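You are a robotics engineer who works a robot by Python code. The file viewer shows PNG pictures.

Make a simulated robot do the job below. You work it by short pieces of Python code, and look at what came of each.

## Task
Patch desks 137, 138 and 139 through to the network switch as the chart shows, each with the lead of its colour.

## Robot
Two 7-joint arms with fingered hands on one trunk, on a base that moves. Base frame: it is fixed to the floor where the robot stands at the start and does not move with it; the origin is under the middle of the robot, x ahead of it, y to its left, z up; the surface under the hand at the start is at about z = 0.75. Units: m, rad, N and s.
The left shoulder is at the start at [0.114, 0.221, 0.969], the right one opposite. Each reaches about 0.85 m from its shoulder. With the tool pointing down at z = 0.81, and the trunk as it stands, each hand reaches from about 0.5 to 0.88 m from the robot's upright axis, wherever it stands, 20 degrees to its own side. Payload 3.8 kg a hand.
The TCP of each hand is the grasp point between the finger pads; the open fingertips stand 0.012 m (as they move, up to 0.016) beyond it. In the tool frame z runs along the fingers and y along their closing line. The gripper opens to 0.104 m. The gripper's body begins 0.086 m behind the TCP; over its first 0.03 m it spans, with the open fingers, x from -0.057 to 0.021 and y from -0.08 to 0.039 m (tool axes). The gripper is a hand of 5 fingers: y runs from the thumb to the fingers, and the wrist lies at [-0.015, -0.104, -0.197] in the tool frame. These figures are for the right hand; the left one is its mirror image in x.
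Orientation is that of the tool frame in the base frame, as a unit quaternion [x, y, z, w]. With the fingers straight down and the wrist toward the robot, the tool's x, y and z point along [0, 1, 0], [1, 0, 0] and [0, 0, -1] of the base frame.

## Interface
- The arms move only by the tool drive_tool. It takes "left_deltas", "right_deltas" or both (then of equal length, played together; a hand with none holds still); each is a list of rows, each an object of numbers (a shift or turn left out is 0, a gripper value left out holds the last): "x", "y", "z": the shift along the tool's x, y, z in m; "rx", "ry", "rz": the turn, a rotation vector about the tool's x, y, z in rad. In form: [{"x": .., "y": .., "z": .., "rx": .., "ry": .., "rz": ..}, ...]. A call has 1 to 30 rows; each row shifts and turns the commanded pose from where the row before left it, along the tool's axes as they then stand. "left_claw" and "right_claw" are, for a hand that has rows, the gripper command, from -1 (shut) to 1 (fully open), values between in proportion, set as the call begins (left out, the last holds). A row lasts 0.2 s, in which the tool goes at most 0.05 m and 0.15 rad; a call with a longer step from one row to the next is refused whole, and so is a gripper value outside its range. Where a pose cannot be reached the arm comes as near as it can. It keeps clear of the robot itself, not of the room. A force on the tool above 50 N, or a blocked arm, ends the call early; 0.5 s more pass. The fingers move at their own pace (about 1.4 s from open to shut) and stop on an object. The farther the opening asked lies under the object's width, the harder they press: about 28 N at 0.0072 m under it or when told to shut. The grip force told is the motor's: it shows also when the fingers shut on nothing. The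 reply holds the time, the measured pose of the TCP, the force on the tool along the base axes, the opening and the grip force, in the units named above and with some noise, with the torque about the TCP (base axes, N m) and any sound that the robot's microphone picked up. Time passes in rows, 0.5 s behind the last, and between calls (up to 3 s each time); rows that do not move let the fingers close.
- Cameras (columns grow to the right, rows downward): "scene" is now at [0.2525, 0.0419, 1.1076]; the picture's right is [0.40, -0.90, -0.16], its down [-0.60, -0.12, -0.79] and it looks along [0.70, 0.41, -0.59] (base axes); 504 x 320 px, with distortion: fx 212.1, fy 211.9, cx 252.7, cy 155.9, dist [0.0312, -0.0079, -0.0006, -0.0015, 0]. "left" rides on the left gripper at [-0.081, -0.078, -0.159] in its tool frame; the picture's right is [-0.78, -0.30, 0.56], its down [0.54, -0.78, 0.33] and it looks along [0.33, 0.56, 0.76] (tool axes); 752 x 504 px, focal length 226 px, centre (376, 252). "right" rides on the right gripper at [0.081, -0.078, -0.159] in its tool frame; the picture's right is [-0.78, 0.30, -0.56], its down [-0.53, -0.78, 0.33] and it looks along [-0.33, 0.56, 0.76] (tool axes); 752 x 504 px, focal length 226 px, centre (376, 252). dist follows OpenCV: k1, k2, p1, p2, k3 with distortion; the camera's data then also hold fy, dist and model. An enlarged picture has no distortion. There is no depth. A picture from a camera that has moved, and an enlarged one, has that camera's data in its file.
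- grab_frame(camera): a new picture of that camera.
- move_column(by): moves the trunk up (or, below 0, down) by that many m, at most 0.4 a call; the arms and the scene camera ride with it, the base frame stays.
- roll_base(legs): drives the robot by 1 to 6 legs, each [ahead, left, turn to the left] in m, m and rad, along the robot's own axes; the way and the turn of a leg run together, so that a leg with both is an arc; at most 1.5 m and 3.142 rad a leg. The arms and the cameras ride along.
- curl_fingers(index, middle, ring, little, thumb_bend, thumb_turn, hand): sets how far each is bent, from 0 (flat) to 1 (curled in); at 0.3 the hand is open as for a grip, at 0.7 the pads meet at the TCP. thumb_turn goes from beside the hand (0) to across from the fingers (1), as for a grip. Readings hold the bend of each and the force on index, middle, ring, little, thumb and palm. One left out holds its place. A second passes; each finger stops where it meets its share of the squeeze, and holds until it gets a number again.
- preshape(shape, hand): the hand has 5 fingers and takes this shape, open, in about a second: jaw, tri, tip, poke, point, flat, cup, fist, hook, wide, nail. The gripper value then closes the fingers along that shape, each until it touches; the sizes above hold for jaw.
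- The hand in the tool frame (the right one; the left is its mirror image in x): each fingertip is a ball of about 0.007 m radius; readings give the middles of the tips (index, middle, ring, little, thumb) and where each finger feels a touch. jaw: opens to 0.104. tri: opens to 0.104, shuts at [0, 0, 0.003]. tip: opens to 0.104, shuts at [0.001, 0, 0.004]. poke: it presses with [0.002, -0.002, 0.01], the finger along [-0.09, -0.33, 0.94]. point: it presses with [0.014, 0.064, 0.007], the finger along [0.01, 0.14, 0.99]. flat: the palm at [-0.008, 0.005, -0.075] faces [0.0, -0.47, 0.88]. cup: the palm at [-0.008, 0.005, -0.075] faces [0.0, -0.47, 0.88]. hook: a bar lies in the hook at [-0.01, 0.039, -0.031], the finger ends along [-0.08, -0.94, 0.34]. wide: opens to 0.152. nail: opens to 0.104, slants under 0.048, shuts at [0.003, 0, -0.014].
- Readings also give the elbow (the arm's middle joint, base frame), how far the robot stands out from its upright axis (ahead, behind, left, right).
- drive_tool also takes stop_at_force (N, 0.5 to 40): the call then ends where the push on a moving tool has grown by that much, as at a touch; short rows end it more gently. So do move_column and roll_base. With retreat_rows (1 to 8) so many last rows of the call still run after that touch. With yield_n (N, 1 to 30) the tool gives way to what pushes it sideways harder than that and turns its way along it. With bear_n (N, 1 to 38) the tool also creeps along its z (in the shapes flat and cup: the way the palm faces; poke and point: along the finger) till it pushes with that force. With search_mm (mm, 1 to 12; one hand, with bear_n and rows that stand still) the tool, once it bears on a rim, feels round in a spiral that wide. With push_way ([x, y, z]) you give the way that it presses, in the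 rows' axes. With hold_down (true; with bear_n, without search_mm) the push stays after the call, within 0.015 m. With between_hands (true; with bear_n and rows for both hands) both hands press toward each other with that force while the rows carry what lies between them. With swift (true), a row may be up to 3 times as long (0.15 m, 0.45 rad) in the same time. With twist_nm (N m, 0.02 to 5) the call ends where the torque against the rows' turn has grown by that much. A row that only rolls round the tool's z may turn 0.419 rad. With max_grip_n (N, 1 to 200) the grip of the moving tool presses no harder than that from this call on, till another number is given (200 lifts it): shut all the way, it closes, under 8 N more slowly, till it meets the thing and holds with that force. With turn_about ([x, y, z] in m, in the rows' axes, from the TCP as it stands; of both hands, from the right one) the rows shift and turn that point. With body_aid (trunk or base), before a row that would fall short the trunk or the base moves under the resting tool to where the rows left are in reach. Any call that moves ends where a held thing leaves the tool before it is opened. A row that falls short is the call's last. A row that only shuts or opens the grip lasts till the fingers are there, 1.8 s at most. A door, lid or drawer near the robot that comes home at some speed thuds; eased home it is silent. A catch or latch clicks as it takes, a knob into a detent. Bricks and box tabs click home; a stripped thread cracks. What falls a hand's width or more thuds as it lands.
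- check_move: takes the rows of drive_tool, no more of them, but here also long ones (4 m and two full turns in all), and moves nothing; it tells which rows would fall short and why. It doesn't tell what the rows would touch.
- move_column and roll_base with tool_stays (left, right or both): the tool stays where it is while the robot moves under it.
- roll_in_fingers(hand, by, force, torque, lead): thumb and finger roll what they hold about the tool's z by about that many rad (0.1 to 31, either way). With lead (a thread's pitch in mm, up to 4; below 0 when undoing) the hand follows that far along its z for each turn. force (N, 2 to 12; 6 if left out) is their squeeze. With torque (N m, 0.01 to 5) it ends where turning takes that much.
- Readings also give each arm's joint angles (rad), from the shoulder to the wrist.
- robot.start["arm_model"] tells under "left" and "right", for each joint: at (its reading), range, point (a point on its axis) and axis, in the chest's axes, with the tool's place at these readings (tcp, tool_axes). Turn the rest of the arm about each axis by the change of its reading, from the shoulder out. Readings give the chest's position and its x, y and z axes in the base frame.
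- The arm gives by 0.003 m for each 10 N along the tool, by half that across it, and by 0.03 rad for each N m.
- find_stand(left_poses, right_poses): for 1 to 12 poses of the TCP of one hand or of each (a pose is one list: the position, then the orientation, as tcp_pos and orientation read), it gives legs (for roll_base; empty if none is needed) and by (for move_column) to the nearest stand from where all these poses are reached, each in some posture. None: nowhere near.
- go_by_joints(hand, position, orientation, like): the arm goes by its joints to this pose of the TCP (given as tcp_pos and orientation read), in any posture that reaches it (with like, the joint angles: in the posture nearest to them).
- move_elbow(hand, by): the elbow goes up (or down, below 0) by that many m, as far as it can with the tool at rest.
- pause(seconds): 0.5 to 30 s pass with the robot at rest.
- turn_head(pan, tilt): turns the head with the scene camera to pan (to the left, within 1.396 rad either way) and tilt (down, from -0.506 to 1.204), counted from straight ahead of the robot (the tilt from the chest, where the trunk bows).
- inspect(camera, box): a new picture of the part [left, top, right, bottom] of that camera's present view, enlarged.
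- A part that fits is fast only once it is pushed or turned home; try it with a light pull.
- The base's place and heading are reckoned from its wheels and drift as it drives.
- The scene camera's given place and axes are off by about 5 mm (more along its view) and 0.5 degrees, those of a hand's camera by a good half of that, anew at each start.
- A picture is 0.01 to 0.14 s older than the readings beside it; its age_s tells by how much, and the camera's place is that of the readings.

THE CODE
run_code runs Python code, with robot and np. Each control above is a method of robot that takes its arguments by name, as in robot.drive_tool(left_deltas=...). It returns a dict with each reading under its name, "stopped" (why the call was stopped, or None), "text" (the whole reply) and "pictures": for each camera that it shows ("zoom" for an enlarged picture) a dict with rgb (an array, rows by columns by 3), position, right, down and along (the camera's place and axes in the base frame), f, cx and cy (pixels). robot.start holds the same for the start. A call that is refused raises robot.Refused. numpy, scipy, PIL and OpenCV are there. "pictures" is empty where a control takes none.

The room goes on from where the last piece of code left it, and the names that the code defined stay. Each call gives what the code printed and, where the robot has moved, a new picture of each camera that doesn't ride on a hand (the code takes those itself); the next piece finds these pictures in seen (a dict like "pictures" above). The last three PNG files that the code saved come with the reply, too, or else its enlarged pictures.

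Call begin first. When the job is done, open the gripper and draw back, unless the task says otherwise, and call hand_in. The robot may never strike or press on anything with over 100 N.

Request:
begin()

```text
The code runs in /workdir/runs/start0.
time: 0.0
left_tcp_pos: [0.3829, 0.3254, 1.1251]
left_orientation: [0.707, 0.707, 0.0, 0.001]
left_wrist_force: [0.8, 0.6, 0.1]
left_moment: [0.01, 0.0, -0.02]
left_width: 0.1037
left_gripper_force: 0.0
left_shape: jaw
left_bend: [0.3, 0.3, 0.3, 0.3, 0.3, 0.97]
left_finger forces: [0.1, 0.0, 0.0, 0.1, 0.1, 0.0]
left_fingertips: [[-0.0057, 0.0581, 0.0027], [0.0113, 0.0595, 0.0037], [0.0273, 0.0597, -0.0004], [0.0433, 0.0562, -0.0195], [-0.0001, -0.0593, 0.002]]
left_joint angles: [0.703, 1.922, 0.695, 1.913, 2.012, -1.773, 0.562]
left_elbow: [0.0965, 0.4919, 1.0927]
right_tcp_pos: [0.4826, 0.0009, 1.1233]
right_orientation: [0.707, 0.707, -0.001, 0.001]
right_wrist_force: [-0.3, 0.6, 0.2]
right_moment: [0.03, 0.02, 0.01]
right_width: 0.1035
right_gripper_force: 0.1
right_shape: jaw
right_bend: [0.3, 0.3, 0.3, 0.3, 0.3, 0.97]
right_finger forces: [0.0, 0.0, 0.1, 0.0, 0.1, 0.0]
right_fingertips: [[0.0063, 0.0583, 0.0025], [-0.0106, 0.0583, 0.0039], [-0.0281, 0.0591, -0.0004], [-0.0433, 0.057, -0.0185], [0.0, -0.0586, 0.0018]]
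right_joint angles: [2.501, 0.298, -1.101, 1.545, -1.681, 2.007, -1.939]
right_elbow: [0.35, -0.2815, 1.13]
trunk travel left (down, up): [-0.075, 0.381]
robot x, y, heading: [0.0001, -0.0001, 0.003]
stands out: [0.558, 0.316, 0.564, 0.356]
chest position: [0.0769, -0.0003, 0.9841]
chest axes: [[0.9295, 0.0, -0.3689], [0.0, 1.0, -0.0001], [0.3689, 0.0001, 0.9295]]
head pan, tilt: [0.447, 0.293]
at 0 s; pictures: scene
```

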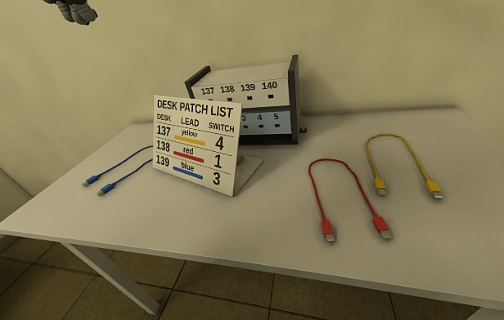

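```python
import numpy as np
from PIL import Image
print(robot.start.keys())
print(robot.start['arm_model'])
p=robot.start['pictures']
for k,v in p.items(): print(k,{a:b for a,b in v.items() if a!='rgb'})
r=robot.inspect(camera='scene',box=[140,40,320,200])
Image.fromarray(r['pictures']['zoom']['rgb']).save('z1.png')
for c in ['left','right']:
    r=robot.grab_frame(camera=c)
    print(r['text'])
    for k,v in r['pictures'].items():
        Image.fromarray(v['rgb']).save(c+'.png'); print(k,{a:b for a,b in v.items() if a!='rgb'})
```

```text
dict_keys(['stopped', 'text', 'time', 'left_tcp_pos', 'left_orientation', 'left_wrist_force', 'left_moment', 'left_width', 'left_gripper_force', 'left_shape', 'left_bend', 'left_finger forces', 'left_fingertips', 'left_joint angles', 'left_elbow', 'right_tcp_pos', 'right_orientation', 'right_wrist_force', 'right_moment', 'right_width', 'right_gripper_force', 'right_shape', 'right_bend', 'right_finger forces', 'right_fingertips', 'right_joint angles', 'right_elbow', 'trunk travel left (down, up)', 'robot x, y, heading', 'stands out', 'chest position', 'chest axes', 'head pan, tilt', 'pictures', 'arm_model'])
{'left': {'at': [0.70389, 1.92231, 0.69429, 1.91201, 2.01167, -1.77273, 0.56147], 'range': [[-1.15192, 2.96706], [-0.40143, 2.56563], [-2.56563, 2.56563], [0.03491, 2.51327], [-2.86234, 2.86234], [-2.00713, 2.00713], [-3.00197, 3.00197]], 'point': [[0.0396, 0.152, 0.0002], [0.0396, 0.221, 0.0002], [0.0201, 0.3033, 0.0232], [-0.0197, 0.4886, 0.1051], [0.0033, 0.4579, 0.2071], [0.0613, 0.3415, 0.3883], [0.1083, 0.3415, 0.3597]], 'axis': [[0.0, -1.0, -0.0001], [0.7621, 0.0, 0.6474], [0.223, -0.9388, -0.2625], [0.9548, 0.2647, -0.1356], [-0.2601, 0.5219, -0.8124], [-0.277, -0.8463, -0.455], [-0.854, -0.0001, 0.5202]], 'slides': [False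, False, False, False, False, False, False], 'tcp': [0.2312, 0.3265, 0.2435], 'tool_axes': [[0.0, 1.0, 0.0003], [0.9294, -0.0002, 0.369], [0.369, 0.0003, -0.9294]]}, 'right': {'at': [2.50053, 0.29775, -1.10165, 1.54531, -1.68093, 2.00783, -1.93976], 'range': [[-1.15192, 2.96706], [-0.40143, 2.56563], [-2.56563, 2.56563], [0.03491, 2.51327], [-2.86234, 2.86234], [-2.00713, 2.00713], [-3.00197, 3.00197]], 'point': [[0.0396, -0.1522, 0.0001], [0.0396, -0.2212, 0.0001], [0.0897, -0.2469, 0.0673], [0.2004, -0.2817, 0.2381], [0.1974, -0.2023, 0.3129], [0.1547, -0.0139, 0.4243], [0.2016, -0.0139, 0.3956]], 'axis': [[0.0, -1.0, -0.0001], [0.8017, 0.0001, -0.5978], [0.5715, -0.2934, 0.7664], [-0.7943, -0.4323, 0.4268], [-0.1915, 0.8449, 0.4995], [-0.4858, 0.3607, -0.7962], [0.8537, 0.0003, -0.5207]], 'slides': [False, False, False, False, False, False, False], 'tcp': [0.3244, 0.0012, 0.2794], 'tool_axes': [[-0.0003, 1.0, 0.0002], [0.9296, 0.0002, 0.3685], [0.3685, 0.0003, -0.9296]]}}
scene {'position': array([0.2525, 0.0419, 1.1076]), 'right': array([ 0.4016, -0.9019, -0.1593]), 'down': array([-0.5955, -0.125 , -0.7936]), 'along': array([ 0.6958,  0.4135, -0.5873]), 'f': 212.1, 'cx': 252.7, 'cy': 155.9, 'fy': 211.9, 'dist': array([ 0.0312, -0.0079, -0.0006, -0.0015,  0.    ]), 'model': 'radial', 'age_s': 0.048}
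right {'position': array([0.4035, 0.0831, 1.2834]), 'right': array([ 0.2962, -0.7764,  0.5563]), 'down': array([-0.7781, -0.5339, -0.331 ]), 'along': array([ 0.554 , -0.3348, -0.7623]), 'f': 226.1, 'cx': 376.0, 'cy': 252.0, 'age_s': 0.034}
left {'position': array([0.3044, 0.2463, 1.2836]), 'right': array([-0.2961, -0.7761, -0.5568]), 'down': array([-0.7774,  0.5345, -0.3317]), 'along': array([ 0.555 ,  0.3346, -0.7616]), 'f': 226.1, 'cx': 376.0, 'cy': 252.0, 'age_s': 0.028}
taken
left {'position': array([0.3044, 0.2463, 1.2836]), 'right': array([-0.2961, -0.7761, -0.5568]), 'down': array([-0.7774,  0.5345, -0.3317]), 'along': array([ 0.555 ,  0.3346, -0.7616]), 'f': 226.1, 'cx': 376.0, 'cy': 252.0, 'age_s': 0.028}
taken
right {'position': array([0.4035, 0.0831, 1.2834]), 'right': array([ 0.2962, -0.7764,  0.5563]), 'down': array([-0.7781, -0.5339, -0.331 ]), 'along': array([ 0.554 , -0.3348, -0.7623]), 'f': 226.1, 'cx': 376.0, 'cy': 252.0, 'age_s': 0.034}
at 0 s; pictures: z1.png, left.png, right.png
```

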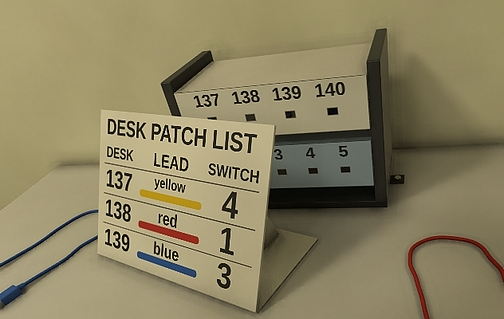

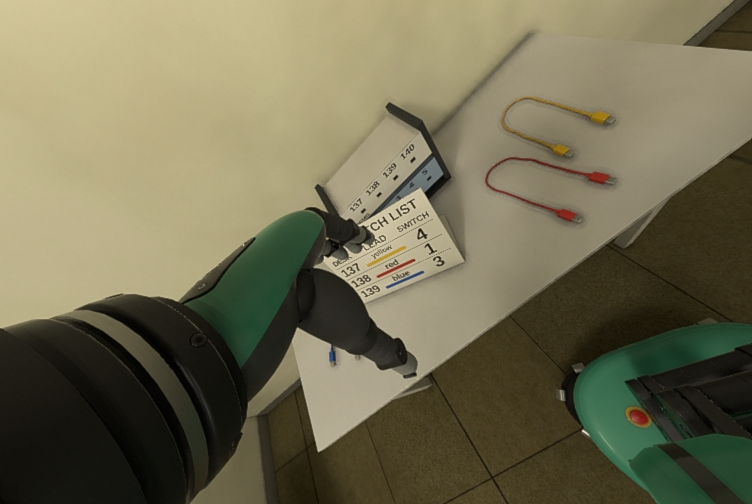

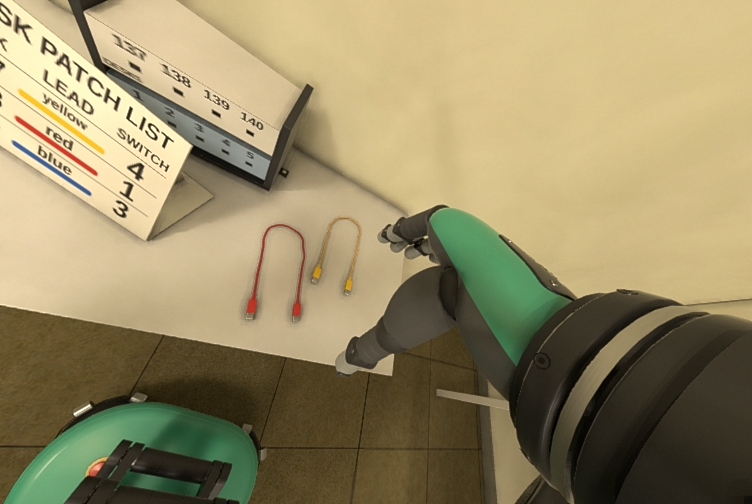

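```python
import cv2, pickle
from scipy.spatial.transform import Rotation as Rot
np.set_printoptions(precision=4,suppress=True,linewidth=160)
def ray(p,u,v):
    if 'dist' in p and p.get('dist') is not None:
        K=np.array([[p['f'],0,p['cx']],[0,p.get('fy',p['f']),p['cy']],[0,0,1]])
        x,y=cv2.undistortPoints(np.array([[[u,v]]],float),K,np.array(p['dist'],float))[0,0]
    else:
        x=(u-p['cx'])/p['f']; y=(v-p['cy'])/p.get('fy',p['f'])
    d=np.array(p['along'])+x*np.array(p['right'])+y*np.array(p['down'])
    return np.array(p['position']),d/np.linalg.norm(d)
def onz(p,u,v,z):
    o,d=ray(p,u,v); return o+d*(z-o[2])/d[2]
def onplane(p,u,v,p0,n):
    o,d=ray(p,u,v); return o+d*np.dot(p0-o,n)/np.dot(d,n)
def tri(obs):
    A=np.zeros((3,3));b=np.zeros(3);rs=[]
    for p,u,v in obs:
        o,d=ray(p,u,v);M=np.eye(3)-np.outer(d,d);A+=M;b+=M@o;rs.append((o,M))
    x=np.linalg.solve(A,b)
    return x,[round(float(np.linalg.norm(M@(x-o))),4) for o,M in rs]
def proj(p,X):
    X=np.array(X,float)-p['position']
    x=X@p['right']/(X@p['along']);y=X@p['down']/(X@p['along'])
    if 'dist' in p and p.get('dist') is not None:
        k1,k2,p1,p2,k3=p['dist'];r2=x*x+y*y;s=1+k1*r2+k2*r2*r2+k3*r2**3
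        x,y=x*s+2*p1*x*y+p2*(r2+2*x*x),y*s+p1*(r2+2*y*y)+2*p2*x*y
    return np.array([p['cx']+p['f']*x,p['cy']+p.get('fy',p['f'])*y])
def grab(c,name=None):
    p=robot.grab_frame(camera=c)['pictures'][c]
    if name: Image.fromarray(p['rgb']).save(name+'.png')
    return p
def zoom(c,box,name=None):
    p=robot.inspect(camera=c,box=[int(b) for b in box])['pictures']['zoom']
    if name: Image.fromarray(p['rgb']).save(name+'.png')
    return p
S0=grab('scene');L0=grab('left');R0=grab('right')
zR=zoom('right',[60,0,330,190],'a')
zL=zoom('left',[310,90,490,230],'b')
zP=zoom('right',[220,200,400,335],'c')
for z in (zR,zL,zP): print(z['rgb'].shape,{a:b for a,b in z.items() if a!='rgb'})
```

```text
(504, 752, 3) {'position': array([0.4035, 0.0831, 1.2834]), 'right': array([ 0.2962, -0.7764,  0.5563]), 'down': array([-0.7781, -0.5339, -0.331 ]), 'along': array([ 0.554 , -0.3348, -0.7623]), 'f': 599.7, 'cx': 856.1, 'cy': 668.5, 'age_s': 0.034}
(504, 752, 3) {'position': array([0.3044, 0.2463, 1.2836]), 'right': array([-0.2961, -0.7761, -0.5568]), 'down': array([-0.7774,  0.5345, -0.3317]), 'along': array([ 0.555 ,  0.3346, -0.7616]), 'f': 813.8, 'cx': 289.6, 'cy': 583.2, 'age_s': 0.028}
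(504, 752, 3) {'position': array([0.4035, 0.0831, 1.2834]), 'right': array([ 0.2962, -0.7764,  0.5563]), 'down': array([-0.7781, -0.5339, -0.331 ]), 'along': array([ 0.554 , -0.3348, -0.7623]), 'f': 844.0, 'cx': 622.4, 'cy': 194.1, 'age_s': 0.034}
at 0 s; pictures: a.png, b.png, c.png
```

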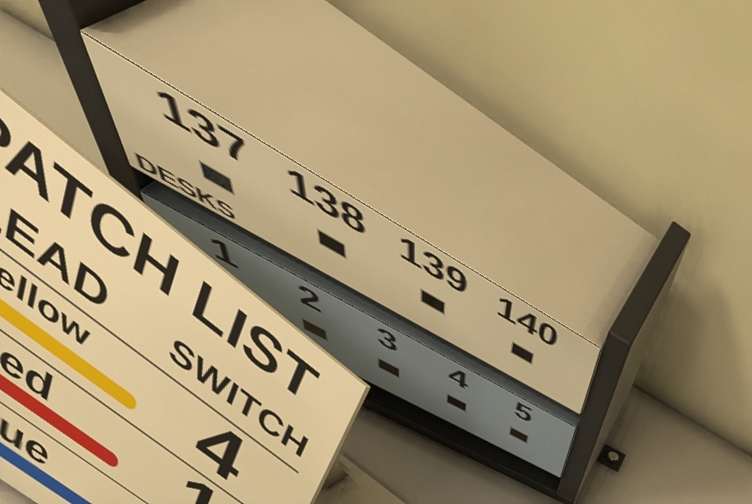

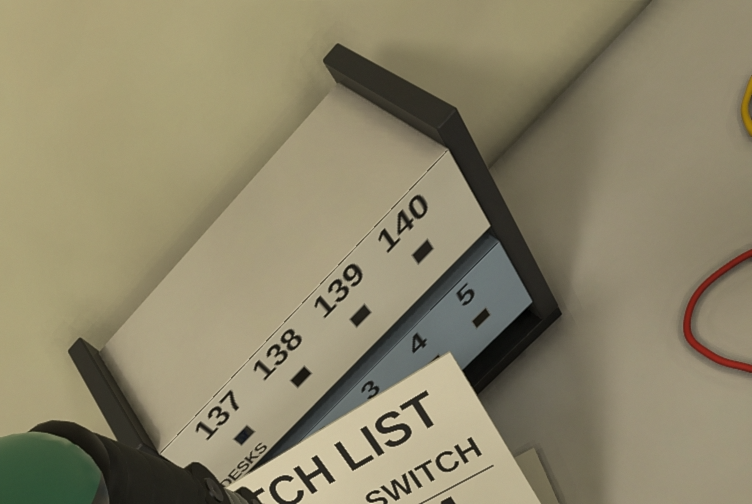

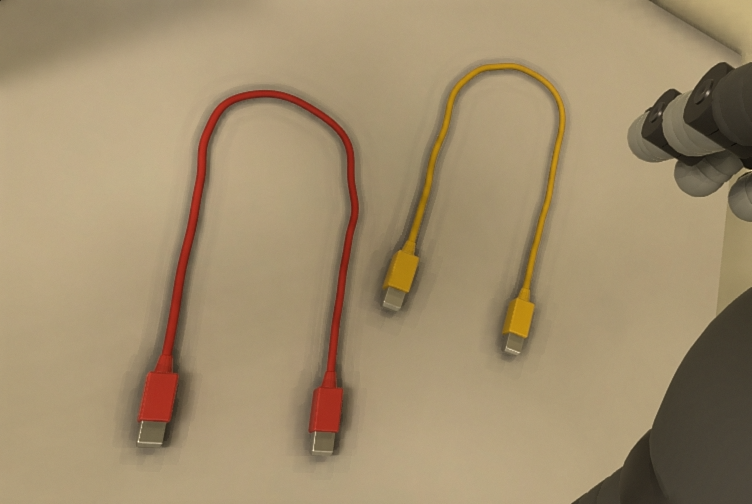

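```python
for n,a,b in [('137',(217,177),(243,435)),('138',(331,243),(301,377)),('139',(432,301),(360,315)),('140',(522,352),(423,251)),('5',(519,435),(481,318)),('chartTR',(368,386),(450,353)),('racktopRback',(676,222),(338,45)),('rackfootR',(573,502),(561,314))]:
    print(n,tri([(zR,*a),(zL,*b)]))
for n,a,b,c in [('red L',(252,307),(567,215),(327,228)),('red R',(297,310),(598,178),(380,224)),('yelL',(317,272),(560,149),(379,184)),('yelR',(349,286),(600,118),(432,186)),('chart BR',(148,240),(464,261),(233,197))]:
    print(n,tri([(R0,*a),(L0,*b),(S0,*c)]))
for n,uv in [('chartBL',(153,166)),('chartBR',(233,197)),('foot',(264,160)),('blue1',(91,180)),('blue2',(107,188)),('tabFL',(0,233)),('tabF',(250,263)),('tabFR',(503,311)),('tabBR',(455,106)),('tabBL',(133,124))]:
    print(n,onz(S0,*uv,0.75))
print(tri([(S0,154,95),(R0,0,0)]))
```

```text
137 (array([0.7067, 0.4052, 0.9072]), [0.0008, 0.0008])
138 (array([0.7156, 0.35  , 0.9081]), [0.001, 0.001])
139 (array([0.7256, 0.2954, 0.9089]), [0.0006, 0.0006])
140 (array([0.7363, 0.241 , 0.9086]), [0.0009, 0.0009])
5 (array([0.7392, 0.2335, 0.8226]), [0.0005, 0.0005])
chartTR (array([0.6227, 0.2602, 0.9398]), [0.0012, 0.0012])
racktopRback (array([0.8613, 0.2125, 0.9814]), [0.0023, 0.0023])
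rackfootR (array([0.757 , 0.1835, 0.7559]), [0.0026, 0.0026])
red L (array([0.4965, 0.0643, 0.7576]), [0.001, 0.0009, 0.0008])
red R (array([ 0.5309, -0.0182,  0.7579]), [0.0009, 0.0009, 0.0007])
yelL (array([ 0.6316, -0.0182,  0.7604]), [0.0011, 0.0016, 0.001])
yelR (array([ 0.6407, -0.1047,  0.7653]), [0.0022, 0.002, 0.0012])
chart BR (array([0.5247, 0.2772, 0.7468]), [0.0017, 0.002, 0.0018])
chartBL [0.5644 0.5795 0.75  ]
chartBR [0.52   0.2747 0.75  ]
foot [0.6654 0.2543 0.75  ]
blue1 [0.4633 0.7317 0.75  ]
blue2 [0.4529 0.6424 0.75  ]
tabFL [0.2642 0.7783 0.75  ]
tabF [0.3949 0.1734 0.75  ]
tabFR [ 0.4485 -0.1493  0.75  ]
tabBR [ 1.0335 -0.2181  0.75  ]
tabBL [0.7792 0.9205 0.75  ]
(array([0.6302, 0.4943, 0.9482]), [0.0176, 0.0176])
at 0 s; pictures: none, as the robot has not moved
```

```python
import time
ST={'r':robot.start}
def upd(r):
    if 'right_tcp_pos' in r: ST['r']=r
    return r
def pose(h,r=None):
    r=r or ST['r']
    return np.array(r[h+'_tcp_pos'],float),Rot.from_quat(r[h+'_orientation']).as_matrix()
def rows_between(p0,R0_,p1,R1,step=0.04,astep=0.12,nmin=1):
    rv=Rot.from_matrix(R0_.T@R1).as_rotvec()
    n=int(max(nmin,np.ceil(np.linalg.norm(p1-p0)/step),np.ceil(np.linalg.norm(rv)/astep)))
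    rows=[];R=R0_.copy()
    for i in range(n):
        d=R.T@((p1-p0)/n); w=rv/n
        rows.append(dict(x=float(d[0]),y=float(d[1]),z=float(d[2]),rx=float(w[0]),ry=float(w[1]),rz=float(w[2])))
        R=R@Rot.from_rotvec(w).as_matrix()
    return rows
def brief(h,r=None):
    r=r or ST['r']
    p,R=pose(h,r)
    print(h,'t',r['time'],'p',p,'F',r[h+'_wrist_force'],'M',r[h+'_moment'],'w',r[h+'_width'],'g',r[h+'_gripper_force'],'stop:',r['stopped'])
def extra(r):
    keys=('time','left_','right_','trunk','robot x','stands out','chest ','head pan')
    for l in r['text'].split('\n'):
        if l.strip() and not l.startswith(keys): print('   >>',l)
def move(h,p1=None,R1=None,step=0.04,astep=0.12,nmin=1,quiet=False,**kw):
    p0,R0_=pose(h)
    p1=p0 if p1 is None else np.array(p1,float); R1=R0_ if R1 is None else R1
    rows=rows_between(p0,R0_,p1,R1,step,astep,nmin)
    for i in range(0,len(rows),30):
        r=upd(robot.drive_tool(**{h+'_deltas':rows[i:i+30]},**kw))
        if not quiet or r['stopped']: extra(r)
        if r['stopped']: break
    p,R=pose(h)
    if not quiet or r['stopped']:
        brief(h);print('   err mm',(p-p1)*1000,'deg',round(np.degrees(Rot.from_matrix(R.T@R1).magnitude()),2))
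    return r
def check(h,p1,R1,p0=None,R0_=None):
    a,b=pose(h)
    rows=rows_between(a,b,np.array(p1,float),R1,0.1,0.3)
    print(robot.check_move(**{h+'_deltas':rows})['text'])
Rdown=np.array([[0,1,0],[1,0,0],[0,0,-1.]]).T
def Rz(a): return Rot.from_euler('z',a,degrees=True).as_matrix()
check('right',[0.52,-0.05,0.88],Rdown)
```

```text
every row is in reach
right fingertips at the last pose, as now bent (base frame): [[0.577, -0.043, 0.877], [0.578, -0.06, 0.876], [0.578, -0.077, 0.88], [0.576, -0.092, 0.899], [0.46, -0.049, 0.878]]
at 0 s; pictures: scene
```

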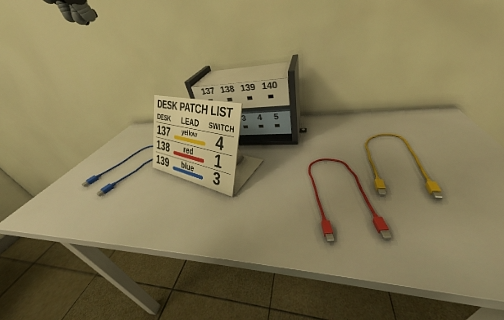

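```python
move('right',[0.53,-0.06,0.85],Rdown)
R1=grab('right','a')
def zoomat(c,X,half,name=None,P=None):
    P=P or grab(c)
    u,v=proj(P,X)
    H,W=P['rgb'].shape[:2]
    hw=half*W/H
    l=int(np.clip(u-hw,0,W-2*hw));t=int(np.clip(v-half,0,H-2*half))
    return zoom(c,[l,t,l+int(2*hw),t+int(2*half)],name)
z1=zoomat('right',[0.49,0.0643,0.757],42,'b',R1)
z2=zoomat('right',[0.525,-0.018,0.757],42,'c',R1)
```

```text
>> right joints allow a turn about the tool's z of: [5.061, -0.873]
right t 2.7 p [ 0.5287 -0.0596  0.8504] F [0.2, 0.1, -0.5] M [-0.01, 0.03, -0.03] w 0.1037 g 0.0 stop: None
   err mm [-1.3  0.4  0.4] deg 0.11
at 3 s; pictures: scene, a.png, b.png, c.png
```

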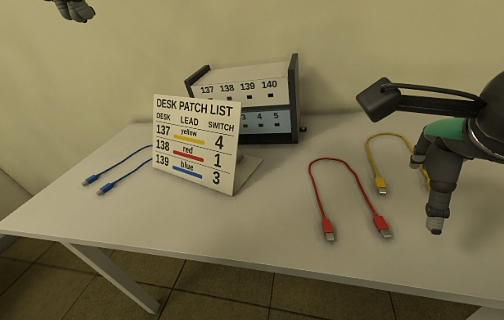

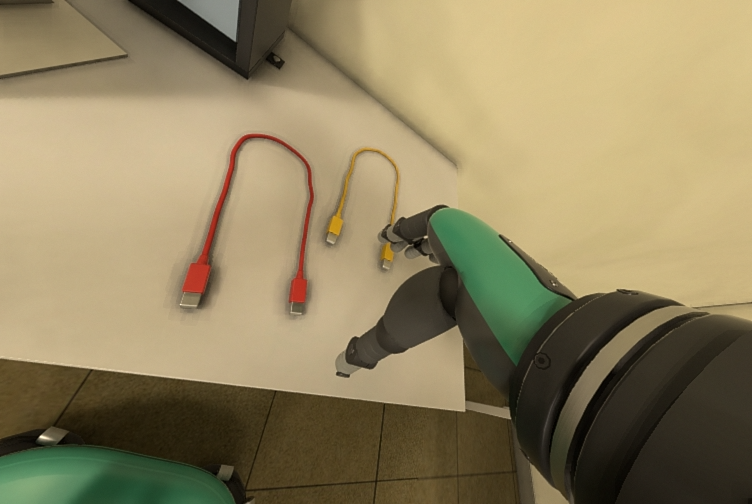

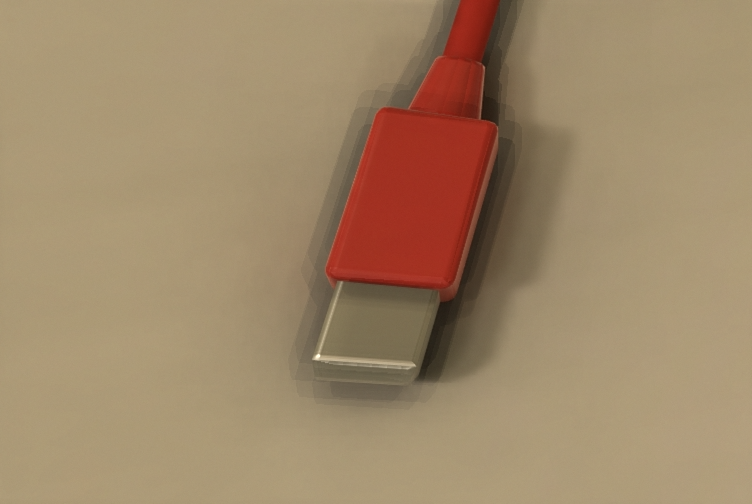

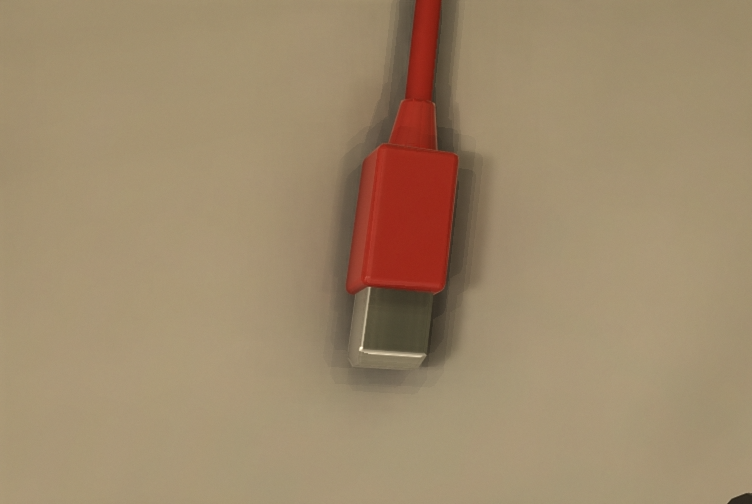

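```python
for z in (0.76,0.763):
    P=[onz(z1,*uv,z) for uv in [(378,108),(497,122),(457,288),(326,277),(314,358),(416,366)]]
    print(np.array(P)); print('w',np.linalg.norm(P[0]-P[1]),np.linalg.norm(P[2]-P[3]),'l',np.linalg.norm(P[1]-P[2]),np.linalg.norm(P[0]-P[3]),'tipw',np.linalg.norm(P[4]-P[5]))
def Ry(a): return Rot.from_euler('y',a,degrees=True).as_matrix()
def Rx(a): return Rot.from_euler('x',a,degrees=True).as_matrix()
check('right',[0.46,0.0,0.84],Rz(35)@Ry(-25)@Rdown)
```

```text
[[0.5078 0.0768 0.76  ]
 [0.5138 0.0634 0.76  ]
 [0.49   0.0529 0.76  ]
 [0.4842 0.067  0.76  ]
 [0.4743 0.0613 0.76  ]
 [0.4784 0.0505 0.76  ]]
w 0.014668289410186629 0.015249450851592693 l 0.026006573986539078 0.025633595497145265 tipw 0.011568415612071819
[[0.5072 0.0761 0.763 ]
 [0.513  0.0629 0.763 ]
 [0.4895 0.0525 0.763 ]
 [0.4838 0.0664 0.763 ]
 [0.474  0.0608 0.763 ]
 [0.4781 0.0502 0.763 ]]
w 0.014493041030136626 0.015067259085145937 l 0.025695862230427517 0.02532733987591288 tipw 0.011430202761270486
right hand would fall short: row 3 (row 3: joint 4 at its end (1 is at the shoulder); short by 0.017 m and 0.122 rad; the last pose is in reach with the trunk moved by 0.05 m; with body_aid the robot looks for a place from which the rows are in reach)
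right fingertips at the last pose, as now bent (base frame): [[0.501, 0.037, 0.862], [0.512, 0.023, 0.861], [0.52, 0.009, 0.865], [0.521, -0.009, 0.881], [0.417, -0.029, 0.813]]
at 3 s; pictures: scene
```

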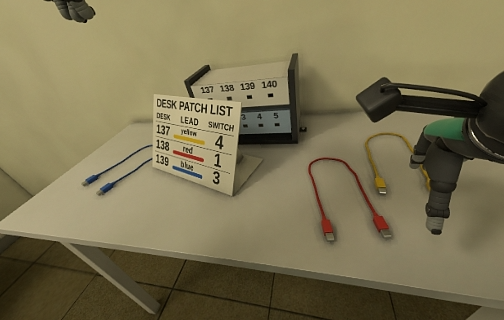

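```python
from scipy.optimize import least_squares
AM=robot.start['arm_model']
def chest(r=None):
    r=r or ST['r']
    return np.array(r['chest position'],float),np.array(r['chest axes'],float).T
def rotv(a,t):
    K=np.array([[0,-a[2],a[1]],[a[2],0,-a[0]],[-a[1],a[0],0]]);return np.eye(3)+np.sin(t)*K+(1-np.cos(t))*K@K
_AM={h:dict(at=np.array(AM[h]['at']),pt=np.array(AM[h]['point']),ax=np.array([np.array(a)/np.linalg.norm(a) for a in AM[h]['axis']]),tcp=np.array(AM[h]['tcp']),R=Rot.from_matrix(np.array(AM[h]['tool_axes']).T).as_matrix(),rg=np.array(AM[h]['range'])) for h in AM}
def fk(h,q,ch=None,full=False):
    m=_AM[h];cp,cR=ch or chest()
    R=cR.copy();t=cp.copy();pts=[];axs=[]
    for i in range(7):
        pts.append(R@m['pt'][i]+t);axs.append(R@m['ax'][i])
        Ri=rotv(m['ax'][i],q[i]-m['at'][i]);ti=m['pt'][i]-Ri@m['pt'][i]
        t=R@ti+t;R=R@Ri
    p=R@m['tcp']+t;Rt=R@m['R']
    return (p,Rt,np.array(pts),np.array(axs)) if full else (p,Rt)
def ik(h,p,R,q0=None,ch=None,iters=150,center=0.15):
    m=_AM[h];lo,hi=m['rg'][:,0],m['rg'][:,1]
    q=np.array(q0 if q0 is not None else ST['r'][h+'_joint angles'],float)
    for it in range(iters):
        a,b,pts,axs=fk(h,q,ch,True)
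        e=np.r_[p-a,0.25*Rot.from_matrix(R@b.T).as_rotvec()]
        J=np.vstack([np.cross(axs,a-pts).T,0.25*axs.T])
        Ji=J.T@np.linalg.inv(J@J.T+1e-4*np.eye(6))
        s=(q-(lo+hi)/2)/((hi-lo)/2)
        dq=Ji@e
        if it<iters-25: dq=dq-(np.eye(7)-Ji@J)@(center*s**5)
        n=np.abs(dq).max()
        if n>0.3:dq*=0.3/n
        q=np.clip(q+dq,lo,hi)
    a,b,pts,axs=fk(h,q,ch,True)
    err=np.linalg.norm(np.r_[p-a,0.25*Rot.from_matrix(R@b.T).as_rotvec()])
    return q,err,np.minimum(q-lo,hi-q).min(),pts[3]
for h in ('left','right'):
    a,b=fk(h,ST['r'][h+'_joint angles']);p,R=pose(h);print(h,a-p,np.degrees(Rot.from_matrix(b.T@R).magnitude()),ST['r'][h+'_joint angles'])
print(ST['r']['text'])
```

```text
left [ 0.      0.0023 -0.0019] 0.19512797839456184 [0.705, 1.925, 0.696, 1.908, 2.014, -1.775, 0.56]
right [ 0.0009  0.0012 -0.0003] 0.13908617319304997 [2.189, 0.728, -1.555, 2.135, -1.963, 1.518, -1.726]
time: 2.7
left_tcp_pos: [0.3828, 0.3256, 1.1251]
left_orientation: [0.707, 0.707, 0.0, 0.001]
left_wrist_force: [-0.4, 0.6, -0.7]
left_moment: [-0.02, -0.02, -0.01]
left_width: 0.1037
left_gripper_force: 0.0
left_shape: jaw
left_bend: [0.3, 0.3, 0.3, 0.3, 0.3, 0.97]
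left_finger forces: [0.1, 0.0, 0.1, 0.0, 0.1, 0.0]
left_fingertips: [[-0.0057, 0.0581, 0.0027], [0.0113, 0.0595, 0.0037], [0.0273, 0.0597, -0.0004], [0.0433, 0.0562, -0.0195], [-0.0001, -0.0593, 0.002]]
left_joint angles: [0.705, 1.925, 0.696, 1.908, 2.014, -1.775, 0.56]
left_elbow: [0.1005, 0.4845, 1.0901]
right_tcp_pos: [0.5287, -0.0596, 0.8504]
right_orientation: [0.707, 0.707, -0.001, 0.0]
right_wrist_force: [0.2, 0.1, -0.5]
right_moment: [-0.01, 0.03, -0.03]
right_width: 0.1037
right_gripper_force: 0.0
right_shape: jaw
right_bend: [0.3, 0.3, 0.3, 0.3, 0.3, 0.97]
right_finger forces: [0.0, 0.1, 0.0, 0.0, 0.1, 0.1]
right_fingertips: [[0.0063, 0.0583, 0.0025], [-0.0106, 0.0583, 0.0039], [-0.0281, 0.0591, -0.0004], [-0.0433, 0.057, -0.0185], [0.0, -0.0586, 0.0018]]
right_joint angles: [2.189, 0.728, -1.555, 2.135, -1.963, 1.518, -1.726]
right_elbow: [0.3449, -0.3963, 1.0256]
right joints allow a turn about the tool's z of: [5.061, -0.873]
trunk travel left (down, up): [-0.075, 0.381]
robot x, y, heading: [0.0001, -0.0001, 0.003]
stands out: [0.605, 0.316, 0.563, 0.448]
chest position: [0.0786, 0.0011, 0.9814]
chest axes: [[0.9286, 0.0, -0.3711], [0.0, 1.0, -0.0001], [0.3711, 0.0001, 0.9286]]
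head pan, tilt: [0.447, 0.293]
at 3 s; pictures: none, as the robot has not moved
```

```python
check('left',[0.62,0.55,1.10],Rdown)
move('left',[0.62,0.55,1.10],Rdown)
L1=grab('left','a')
move('right',[0.56,0.02,0.85],Rz(-15)@Rdown)
R2=grab('right','b')
z3=zoomat('right',[0.49,0.0643,0.757],42,'c',R2)
```

```text
every row is in reach
left fingertips at the last pose, as now bent (base frame): [[0.677, 0.545, 1.097], [0.678, 0.562, 1.096], [0.679, 0.579, 1.1], [0.676, 0.594, 1.119], [0.56, 0.551, 1.098]]
   >> left joints allow a turn about the tool's z of: [0.0, -1.222]
left t 5.2 p [0.6199 0.5494 1.1006] F [0.8, 1.0, 1.4] M [-0.01, 0.03, 0.01] w 0.1037 g 0.1 stop: None
   err mm [-0.1 -0.6  0.6] deg 0.2
   >> right joints allow a turn about the tool's z of: [1.92, -1.222]
right t 6.4 p [0.5583 0.0182 0.8503] F [-0.1, 0.1, 1.1] M [0.0, -0.02, -0.04] w 0.1037 g 0.1 stop: None
   err mm [-1.7 -1.8  0.3] deg 0.26
at 6 s; pictures: scene, a.png, b.png, c.png
```

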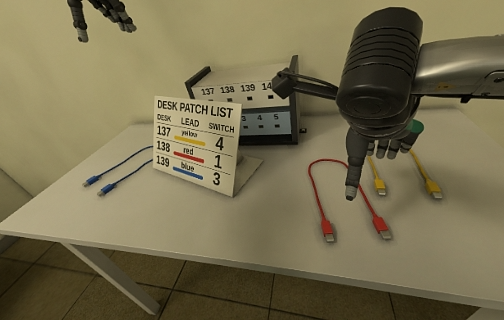

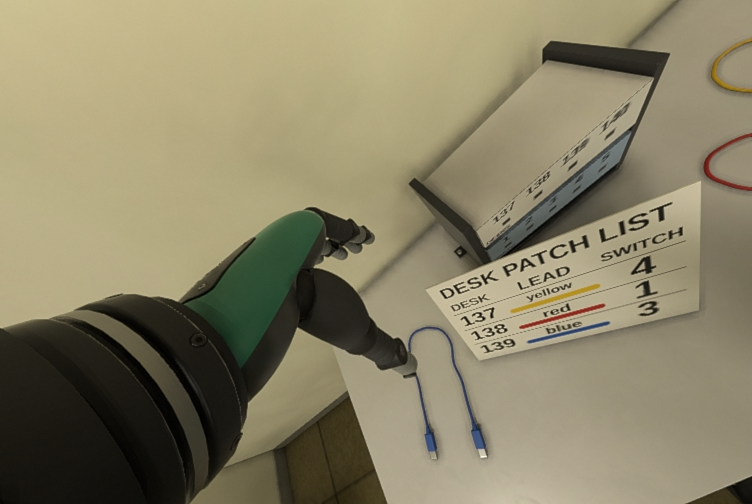

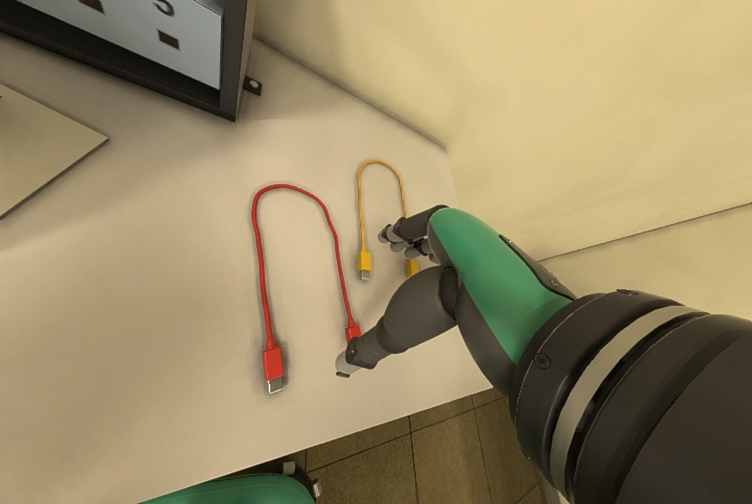

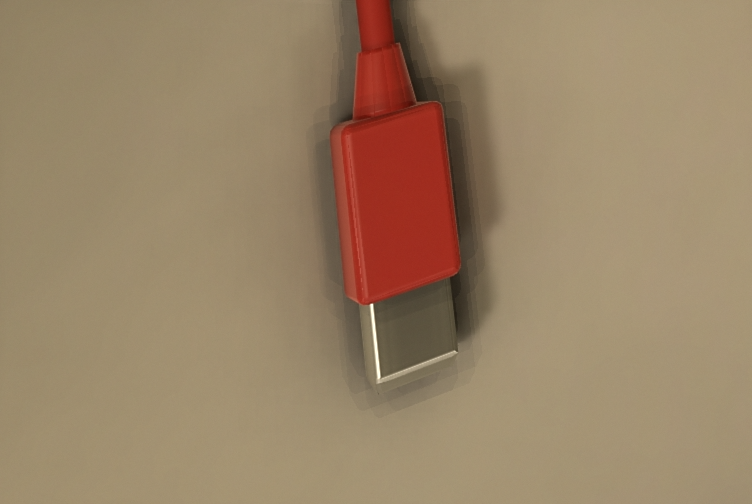

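```python
for a,b in [((380,109),(346,125)),((496,123),(441,102)),((455,287),(460,272)),((328,276),(367,303)),((316,357),(379,378)),((415,364),(457,351))]:
    print(tri([(z1,*a),(z3,*b)]))
print('chart')
for n,a,b in [('TL',(426,290),(154,95)),('TR',(701,181),(241,103)),('BR',(700,310),(233,197)),('BL',(481,360),(153,166))]:
    print(n,tri([(L1,*a),(S0,*b)]))
print('foot BR', tri([(R1,128,56),(R2,108,139),(S0,264,160)]))
print('rack foot', tri([(R1,248,78),(R2,235,122)]))
print('blue',tri([(L1,431,441),(S0,91,180)]),tri([(L1,478,439),(S0,107,188)]))
print('wall-table', onz(R2,253,35,.75),onz(R2,446,150,.75),onz(R1,458,166,.75),onz(R1,465,410,.75),onz(R1,0,359,.75))
zc=zoom('left',[400,30,720,250],'a')
zb=zoom('left',[390,400,510,480],'b')
zs=zoom('right',[0,0,270,180],'c')
```

```text
(array([0.5075, 0.0756, 0.7633]), [0.0004, 0.0004])
(array([0.5125, 0.0626, 0.7645]), [0.0001, 0.0001])
(array([0.4893, 0.0529, 0.7632]), [0.0003, 0.0003])
(array([0.4841, 0.0659, 0.7644]), [0.0003, 0.0003])
(array([0.4744, 0.0608, 0.7619]), [0.0001, 0.0001])
(array([0.4784, 0.0505, 0.7624]), [0.0, 0.0])
chart
TL (array([0.6622, 0.5574, 0.9354]), [0.0031, 0.0031])
TR (array([0.6217, 0.2618, 0.9382]), [0.0021, 0.0021])
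BR (array([0.519 , 0.2724, 0.7527]), [0.0012, 0.0012])
BL (array([0.5596, 0.5675, 0.7572]), [0.0019, 0.0019])
foot BR (array([0.67  , 0.2573, 0.7478]), [0.0014, 0.0003, 0.0017])
rack foot (array([0.7546, 0.18  , 0.7582]), [0.0007, 0.0007])
blue (array([0.466 , 0.7282, 0.7497]), [0.0038, 0.0038]) (array([0.4529, 0.6379, 0.7518]), [0.0015, 0.0015])
wall-table [0.943  0.2168 0.75  ] [ 1.0214 -0.2251  0.75  ] [ 1.0299 -0.2278  0.75  ] [ 0.4955 -0.321   0.75  ] [0.4087 0.1203 0.75  ]
at 6 s; pictures: a.png, b.png, c.png
```

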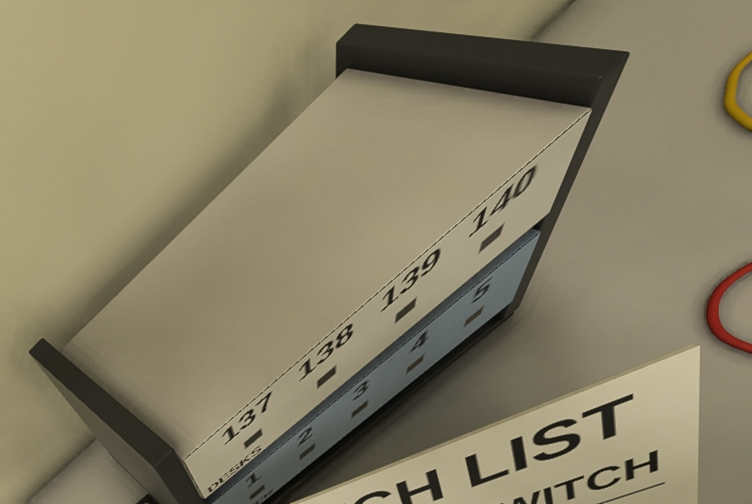

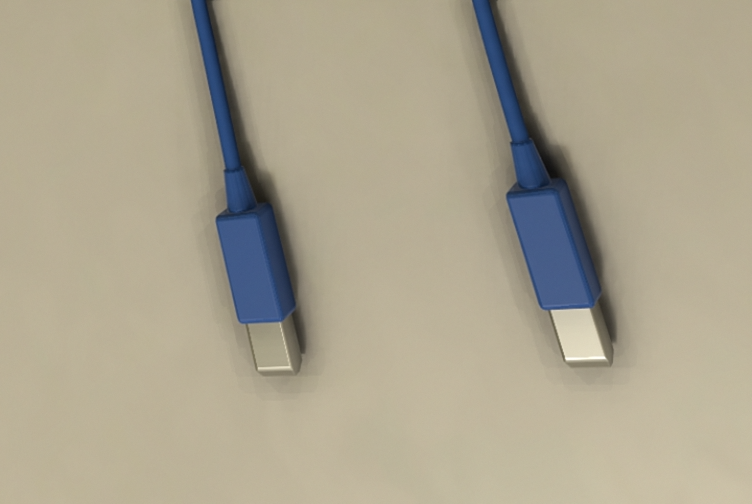

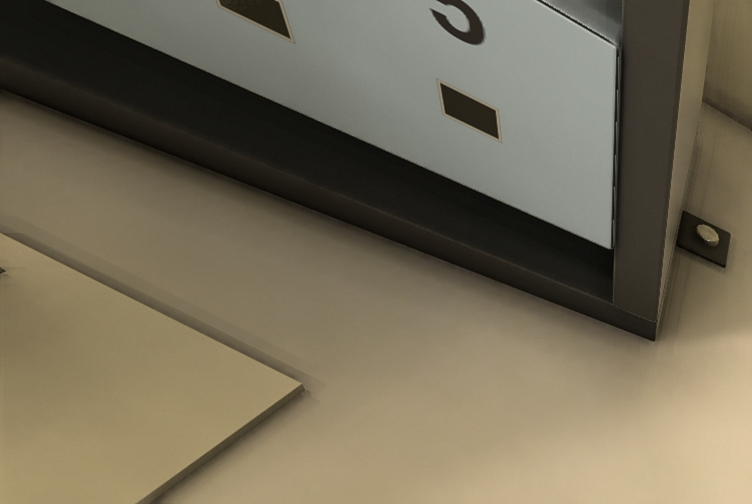

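```python
check('right',[0.68,0.06,0.88],Rz(75)@Rdown)
move('right',[0.68,0.06,0.88],Rz(75)@Rdown)
R3=grab('right','a')
z=zoomat('right',[0.62,0.33,0.83],130,'b',R3)
```

```text
right hand would fall short: row 5, 6 (row 5: joint 7 at its end (1 is at the shoulder); short by 0.014 m and 0.157 rad; another posture of the arm reaches the last pose; with body_aid the robot looks for a place from which the rows are in reach)
right fingertips at the last pose, as now bent (base frame): [[0.689, 0.119, 0.877], [0.706, 0.116, 0.876], [0.722, 0.111, 0.88], [0.736, 0.105, 0.9], [0.665, 0.004, 0.878]]
   >> right hand out of reach, approached as far as the arm can: row 11 (row 11: joint 7 at its end (1 is at the shoulder); short by 0.007 m and 0.087 rad)
   >> right joints allow a turn about the tool's z of: [2.094, 0.0]
right t 8.9 p [0.6485 0.0499 0.871 ] F [-0.3, -0.1, 0.6] M [0.04, 0.02, -0.02] w 0.1037 g 0.0 stop: None
   err mm [-31.5 -10.1  -9. ] deg 24.26
at 9 s; pictures: scene, a.png, b.png
```

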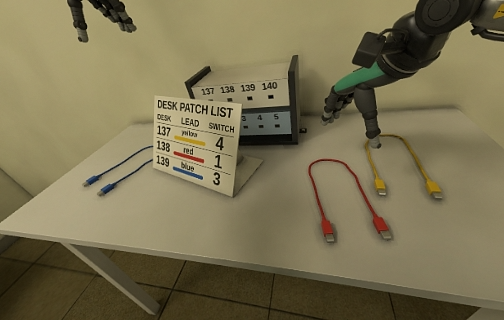

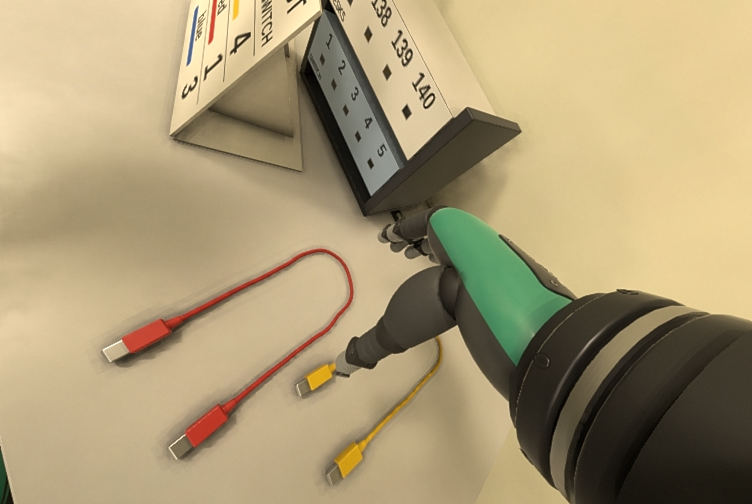

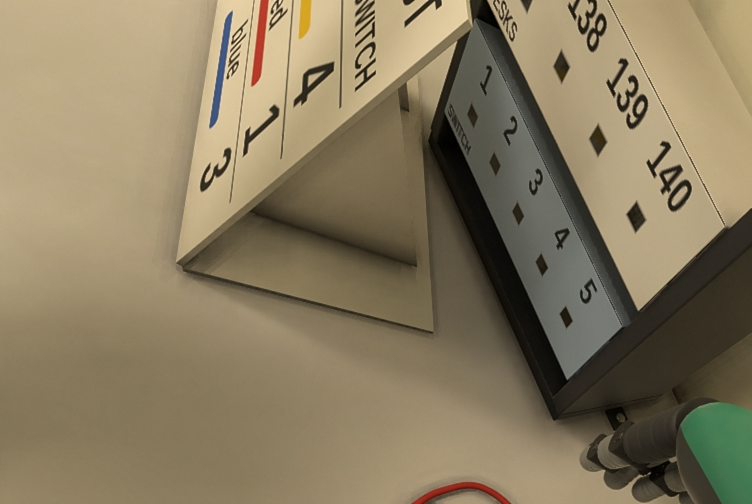

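```python
def check(h,p1,R1,verbose=True):
    a,b=pose(h)
    rows=rows_between(a,b,np.array(p1,float),R1,0.08,0.24)
    t=robot.check_move(**{h+'_deltas':rows})['text']
    ok=t.startswith('every row is in reach')
    if verbose or not ok: print(t.split('\n')[0])
    return ok
def go(h,p1=None,R1=None,**kw):
    p0,R0_=pose(h)
    p1=p0 if p1 is None else np.array(p1,float); R1=R0_ if R1 is None else R1
    if not check(h,p1,R1,False): raise RuntimeError('not reachable')
    return move(h,p1,R1,**kw)
go('right',[0.55,0.0,1.0],Rdown)
for s in ['tip','tri','nail']:
    r=upd(robot.preshape(shape=s,hand='right'))
    print(s,r['right_bend'],r['right_fingertips'],r['right_width'])
    for c in (0,-0.5,-0.72,-1):
        r=upd(robot.drive_tool(right_deltas=[{}]*3,right_claw=c))
        print('  ',c,r['right_bend'],r['right_fingertips'],r['right_width'],r['right_gripper_force'])
        if c==-0.72:
            zoom('right',[280,170,520,330],s)
```

```text
>> right joints allow a turn about the tool's z of: [1.571, -0.873]
right t 11.0 p [0.5487 0.0008 0.9998] F [-1.0, -0.3, -0.1] M [0.03, 0.03, -0.02] w 0.1037 g 0.0 stop: None
   err mm [-1.3  0.8 -0.2] deg 0.46
tip [0.31, 0.9, 0.93, 0.92, 0.33, 0.97] [[-0.0001, 0.0579, 0.0029], [-0.0088, -0.0021, -0.042], [-0.0246, -0.0063, -0.0523], [-0.0363, -0.0088, -0.0551], [0.0, -0.0586, 0.0018]] 0.0974
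   0 [0.5, 0.93, 0.95, 0.96, 0.5, 1.0] [[-0.0005, 0.0329, 0.0043], [-0.0091, -0.0042, -0.0477], [-0.0256, -0.0068, -0.0547], [-0.0356, -0.0077, -0.0619], [-0.0003, -0.0341, 0.0031]] 0.0504 0.0
   -0.5 [0.59, 0.93, 0.95, 0.96, 0.59, 1.0] [[0.0003, 0.02, 0.0033], [-0.0091, -0.0042, -0.0477], [-0.0256, -0.0068, -0.0547], [-0.0356, -0.0077, -0.0619], [0.0003, -0.0209, 0.0029]] 0.0253 0.0
   -0.72 [0.64, 0.93, 0.95, 0.96, 0.65, 1.0] [[-0.0002, 0.0145, 0.0034], [-0.0091, -0.0042, -0.0477], [-0.025, -0.0075, -0.0562], [-0.0356, -0.0077, -0.0619], [0.0004, -0.0155, 0.0034]] 0.0124 0.1
   -1 [0.69, 0.96, 0.98, 0.99, 0.7, 1.0] [[0.0021, 0.004, 0.0035], [-0.0087, -0.0035, -0.0514], [-0.025, -0.0077, -0.0598], [-0.0366, -0.0082, -0.066], [-0.0023, -0.0043, 0.0031]] 0.0 27.9
tri [0.33, 0.35, 0.96, 0.98, 0.33, 0.97] [[0.0074, 0.0527, 0.0048], [-0.0093, 0.0522, 0.0042], [-0.0251, -0.0051, -0.0567], [-0.0363, -0.0065, -0.0643], [0.0013, -0.0528, 0.0031]] 0.0957
   0 [0.5, 0.5, 0.95, 0.96, 0.5, 1.0] [[0.0081, 0.0334, 0.0044], [-0.0095, 0.0329, 0.0031], [-0.0252, -0.0078, -0.0553], [-0.037, -0.0081, -0.0625], [-0.0002, -0.0339, 0.0032]] 0.0514 0.0
   -0.5 [0.6, 0.6, 0.95, 0.96, 0.6, 1.0] [[0.0091, 0.0194, 0.0042], [-0.0092, 0.0202, 0.0043], [-0.0248, -0.0069, -0.0556], [-0.037, -0.0081, -0.0625], [0.0, -0.0199, 0.0032]] 0.0252 0.1
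   -0.72 [0.65, 0.65, 0.95, 0.96, 0.64, 1.0] [[0.0093, 0.0143, 0.0033], [-0.009, 0.0146, 0.0023], [-0.0248, -0.0069, -0.0556], [-0.037, -0.0081, -0.0625], [0.0, -0.0156, 0.0029]] 0.016 0.0
   -1 [0.71, 0.72, 0.98, 0.99, 0.73, 1.0] [[0.0084, 0.0019, 0.0041], [-0.0102, -0.0001, 0.0023], [-0.0252, -0.0075, -0.06], [-0.0358, -0.0072, -0.0655], [0.0001, -0.0004, 0.0008]] 0.0 27.9
nail [0.33, 0.92, 0.96, 0.98, 0.32, 0.98] [[0.0007, 0.0555, 0.0028], [-0.009, -0.0054, -0.0455], [-0.0249, -0.0073, -0.0563], [-0.0363, -0.0086, -0.0659], [-0.0002, -0.0533, 0.0046]] 0.0928
   0 [0.57, 0.93, 0.95, 0.96, 0.38, 1.0] [[-0.0006, 0.0329, -0.0111], [-0.0093, -0.0044, -0.0472], [-0.0249, -0.0073, -0.0563], [-0.0367, -0.0094, -0.0621], [0.0006, -0.0341, -0.0117]] 0.0524 0.1
   -0.5 [0.71, 0.93, 0.95, 0.96, 0.5, 1.0] [[0.0017, 0.0195, -0.0144], [-0.0097, -0.0043, -0.0473], [-0.0249, -0.0073, -0.0563], [-0.0365, -0.0083, -0.0618], [0.0017, -0.0212, -0.0155]] 0.0265 0.1
   -0.72 [0.73, 0.93, 0.95, 0.96, 0.5, 1.0] [[0.0021, 0.0145, -0.0143], [-0.0087, -0.0043, -0.0463], [-0.0248, -0.0072, -0.055], [-0.0366, -0.0078, -0.0607], [0.0032, -0.0158, -0.0148]] 0.0156 0.1
   -1 [0.77, 0.95, 0.97, 0.98, 0.51, 1.0] [[0.0039, 0.0035, -0.0141], [-0.008, -0.0045, -0.051], [-0.0247, -0.0076, -0.0581], [-0.036, -0.008, -0.0653], [0.0025, -0.0071, -0.0145]] 0.0 27.4
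at 32 s; pictures: scene, tip.png, tri.png, nail.png
```

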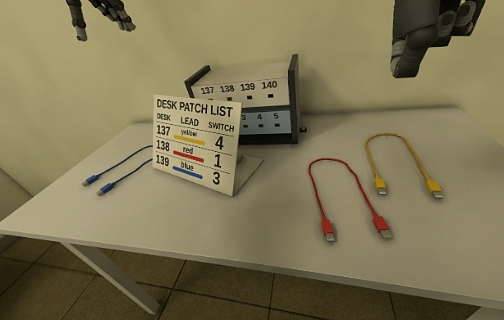

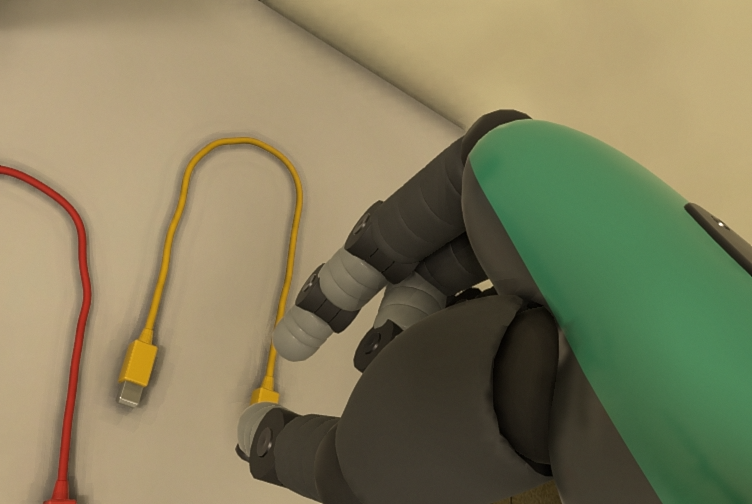

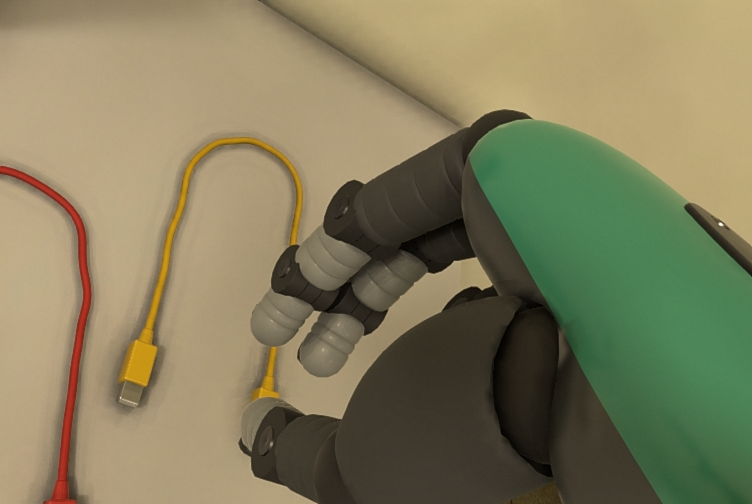

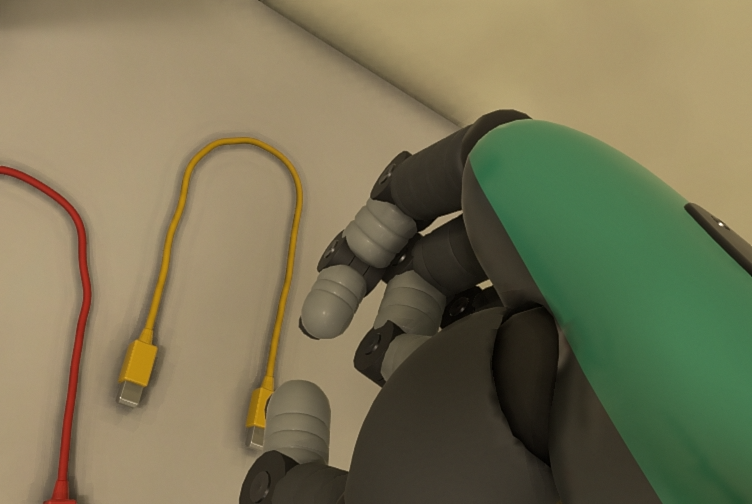

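```python
upd(robot.preshape(shape='tip',hand='right'))
upd(robot.drive_tool(right_deltas=[{}]*3,right_claw=-0.7))
go('right',[0.55,0.0,1.06],Rdown)
r=upd(robot.turn_head(pan=-0.05,tilt=-0.3))
S=grab('scene','a')
p,R=pose('right')
z=zoomat('scene',p+R@[0,0,-0.05],75,'b',S)
im=z['rgb'].copy()
for x in np.arange(-0.06,0.041,0.02):
    for zz in np.arange(-0.1,0.021,0.02):
        u,v=proj(z,p+R@[x,0.02,zz]); cv2.circle(im,(int(u),int(v)),2,(255,0,0) if abs(x)+abs(zz)>1e-6 else (0,0,255),-1)
Image.fromarray(im).resize((1008,640)).save('b.png')
print(S['position'])
```

```text
>> right joints allow a turn about the tool's z of: [1.222, -0.873]
right t 36.5 p [0.5501 0.0008 1.0589] F [0.2, -1.1, 0.4] M [0.03, 0.05, 0.0] w 0.0151 g 0.0 stop: None
   err mm [ 0.1  0.8 -1.1] deg 0.41
[ 0.2683 -0.0039  1.1594]
at 38 s; pictures: scene, a.png, b.png
```

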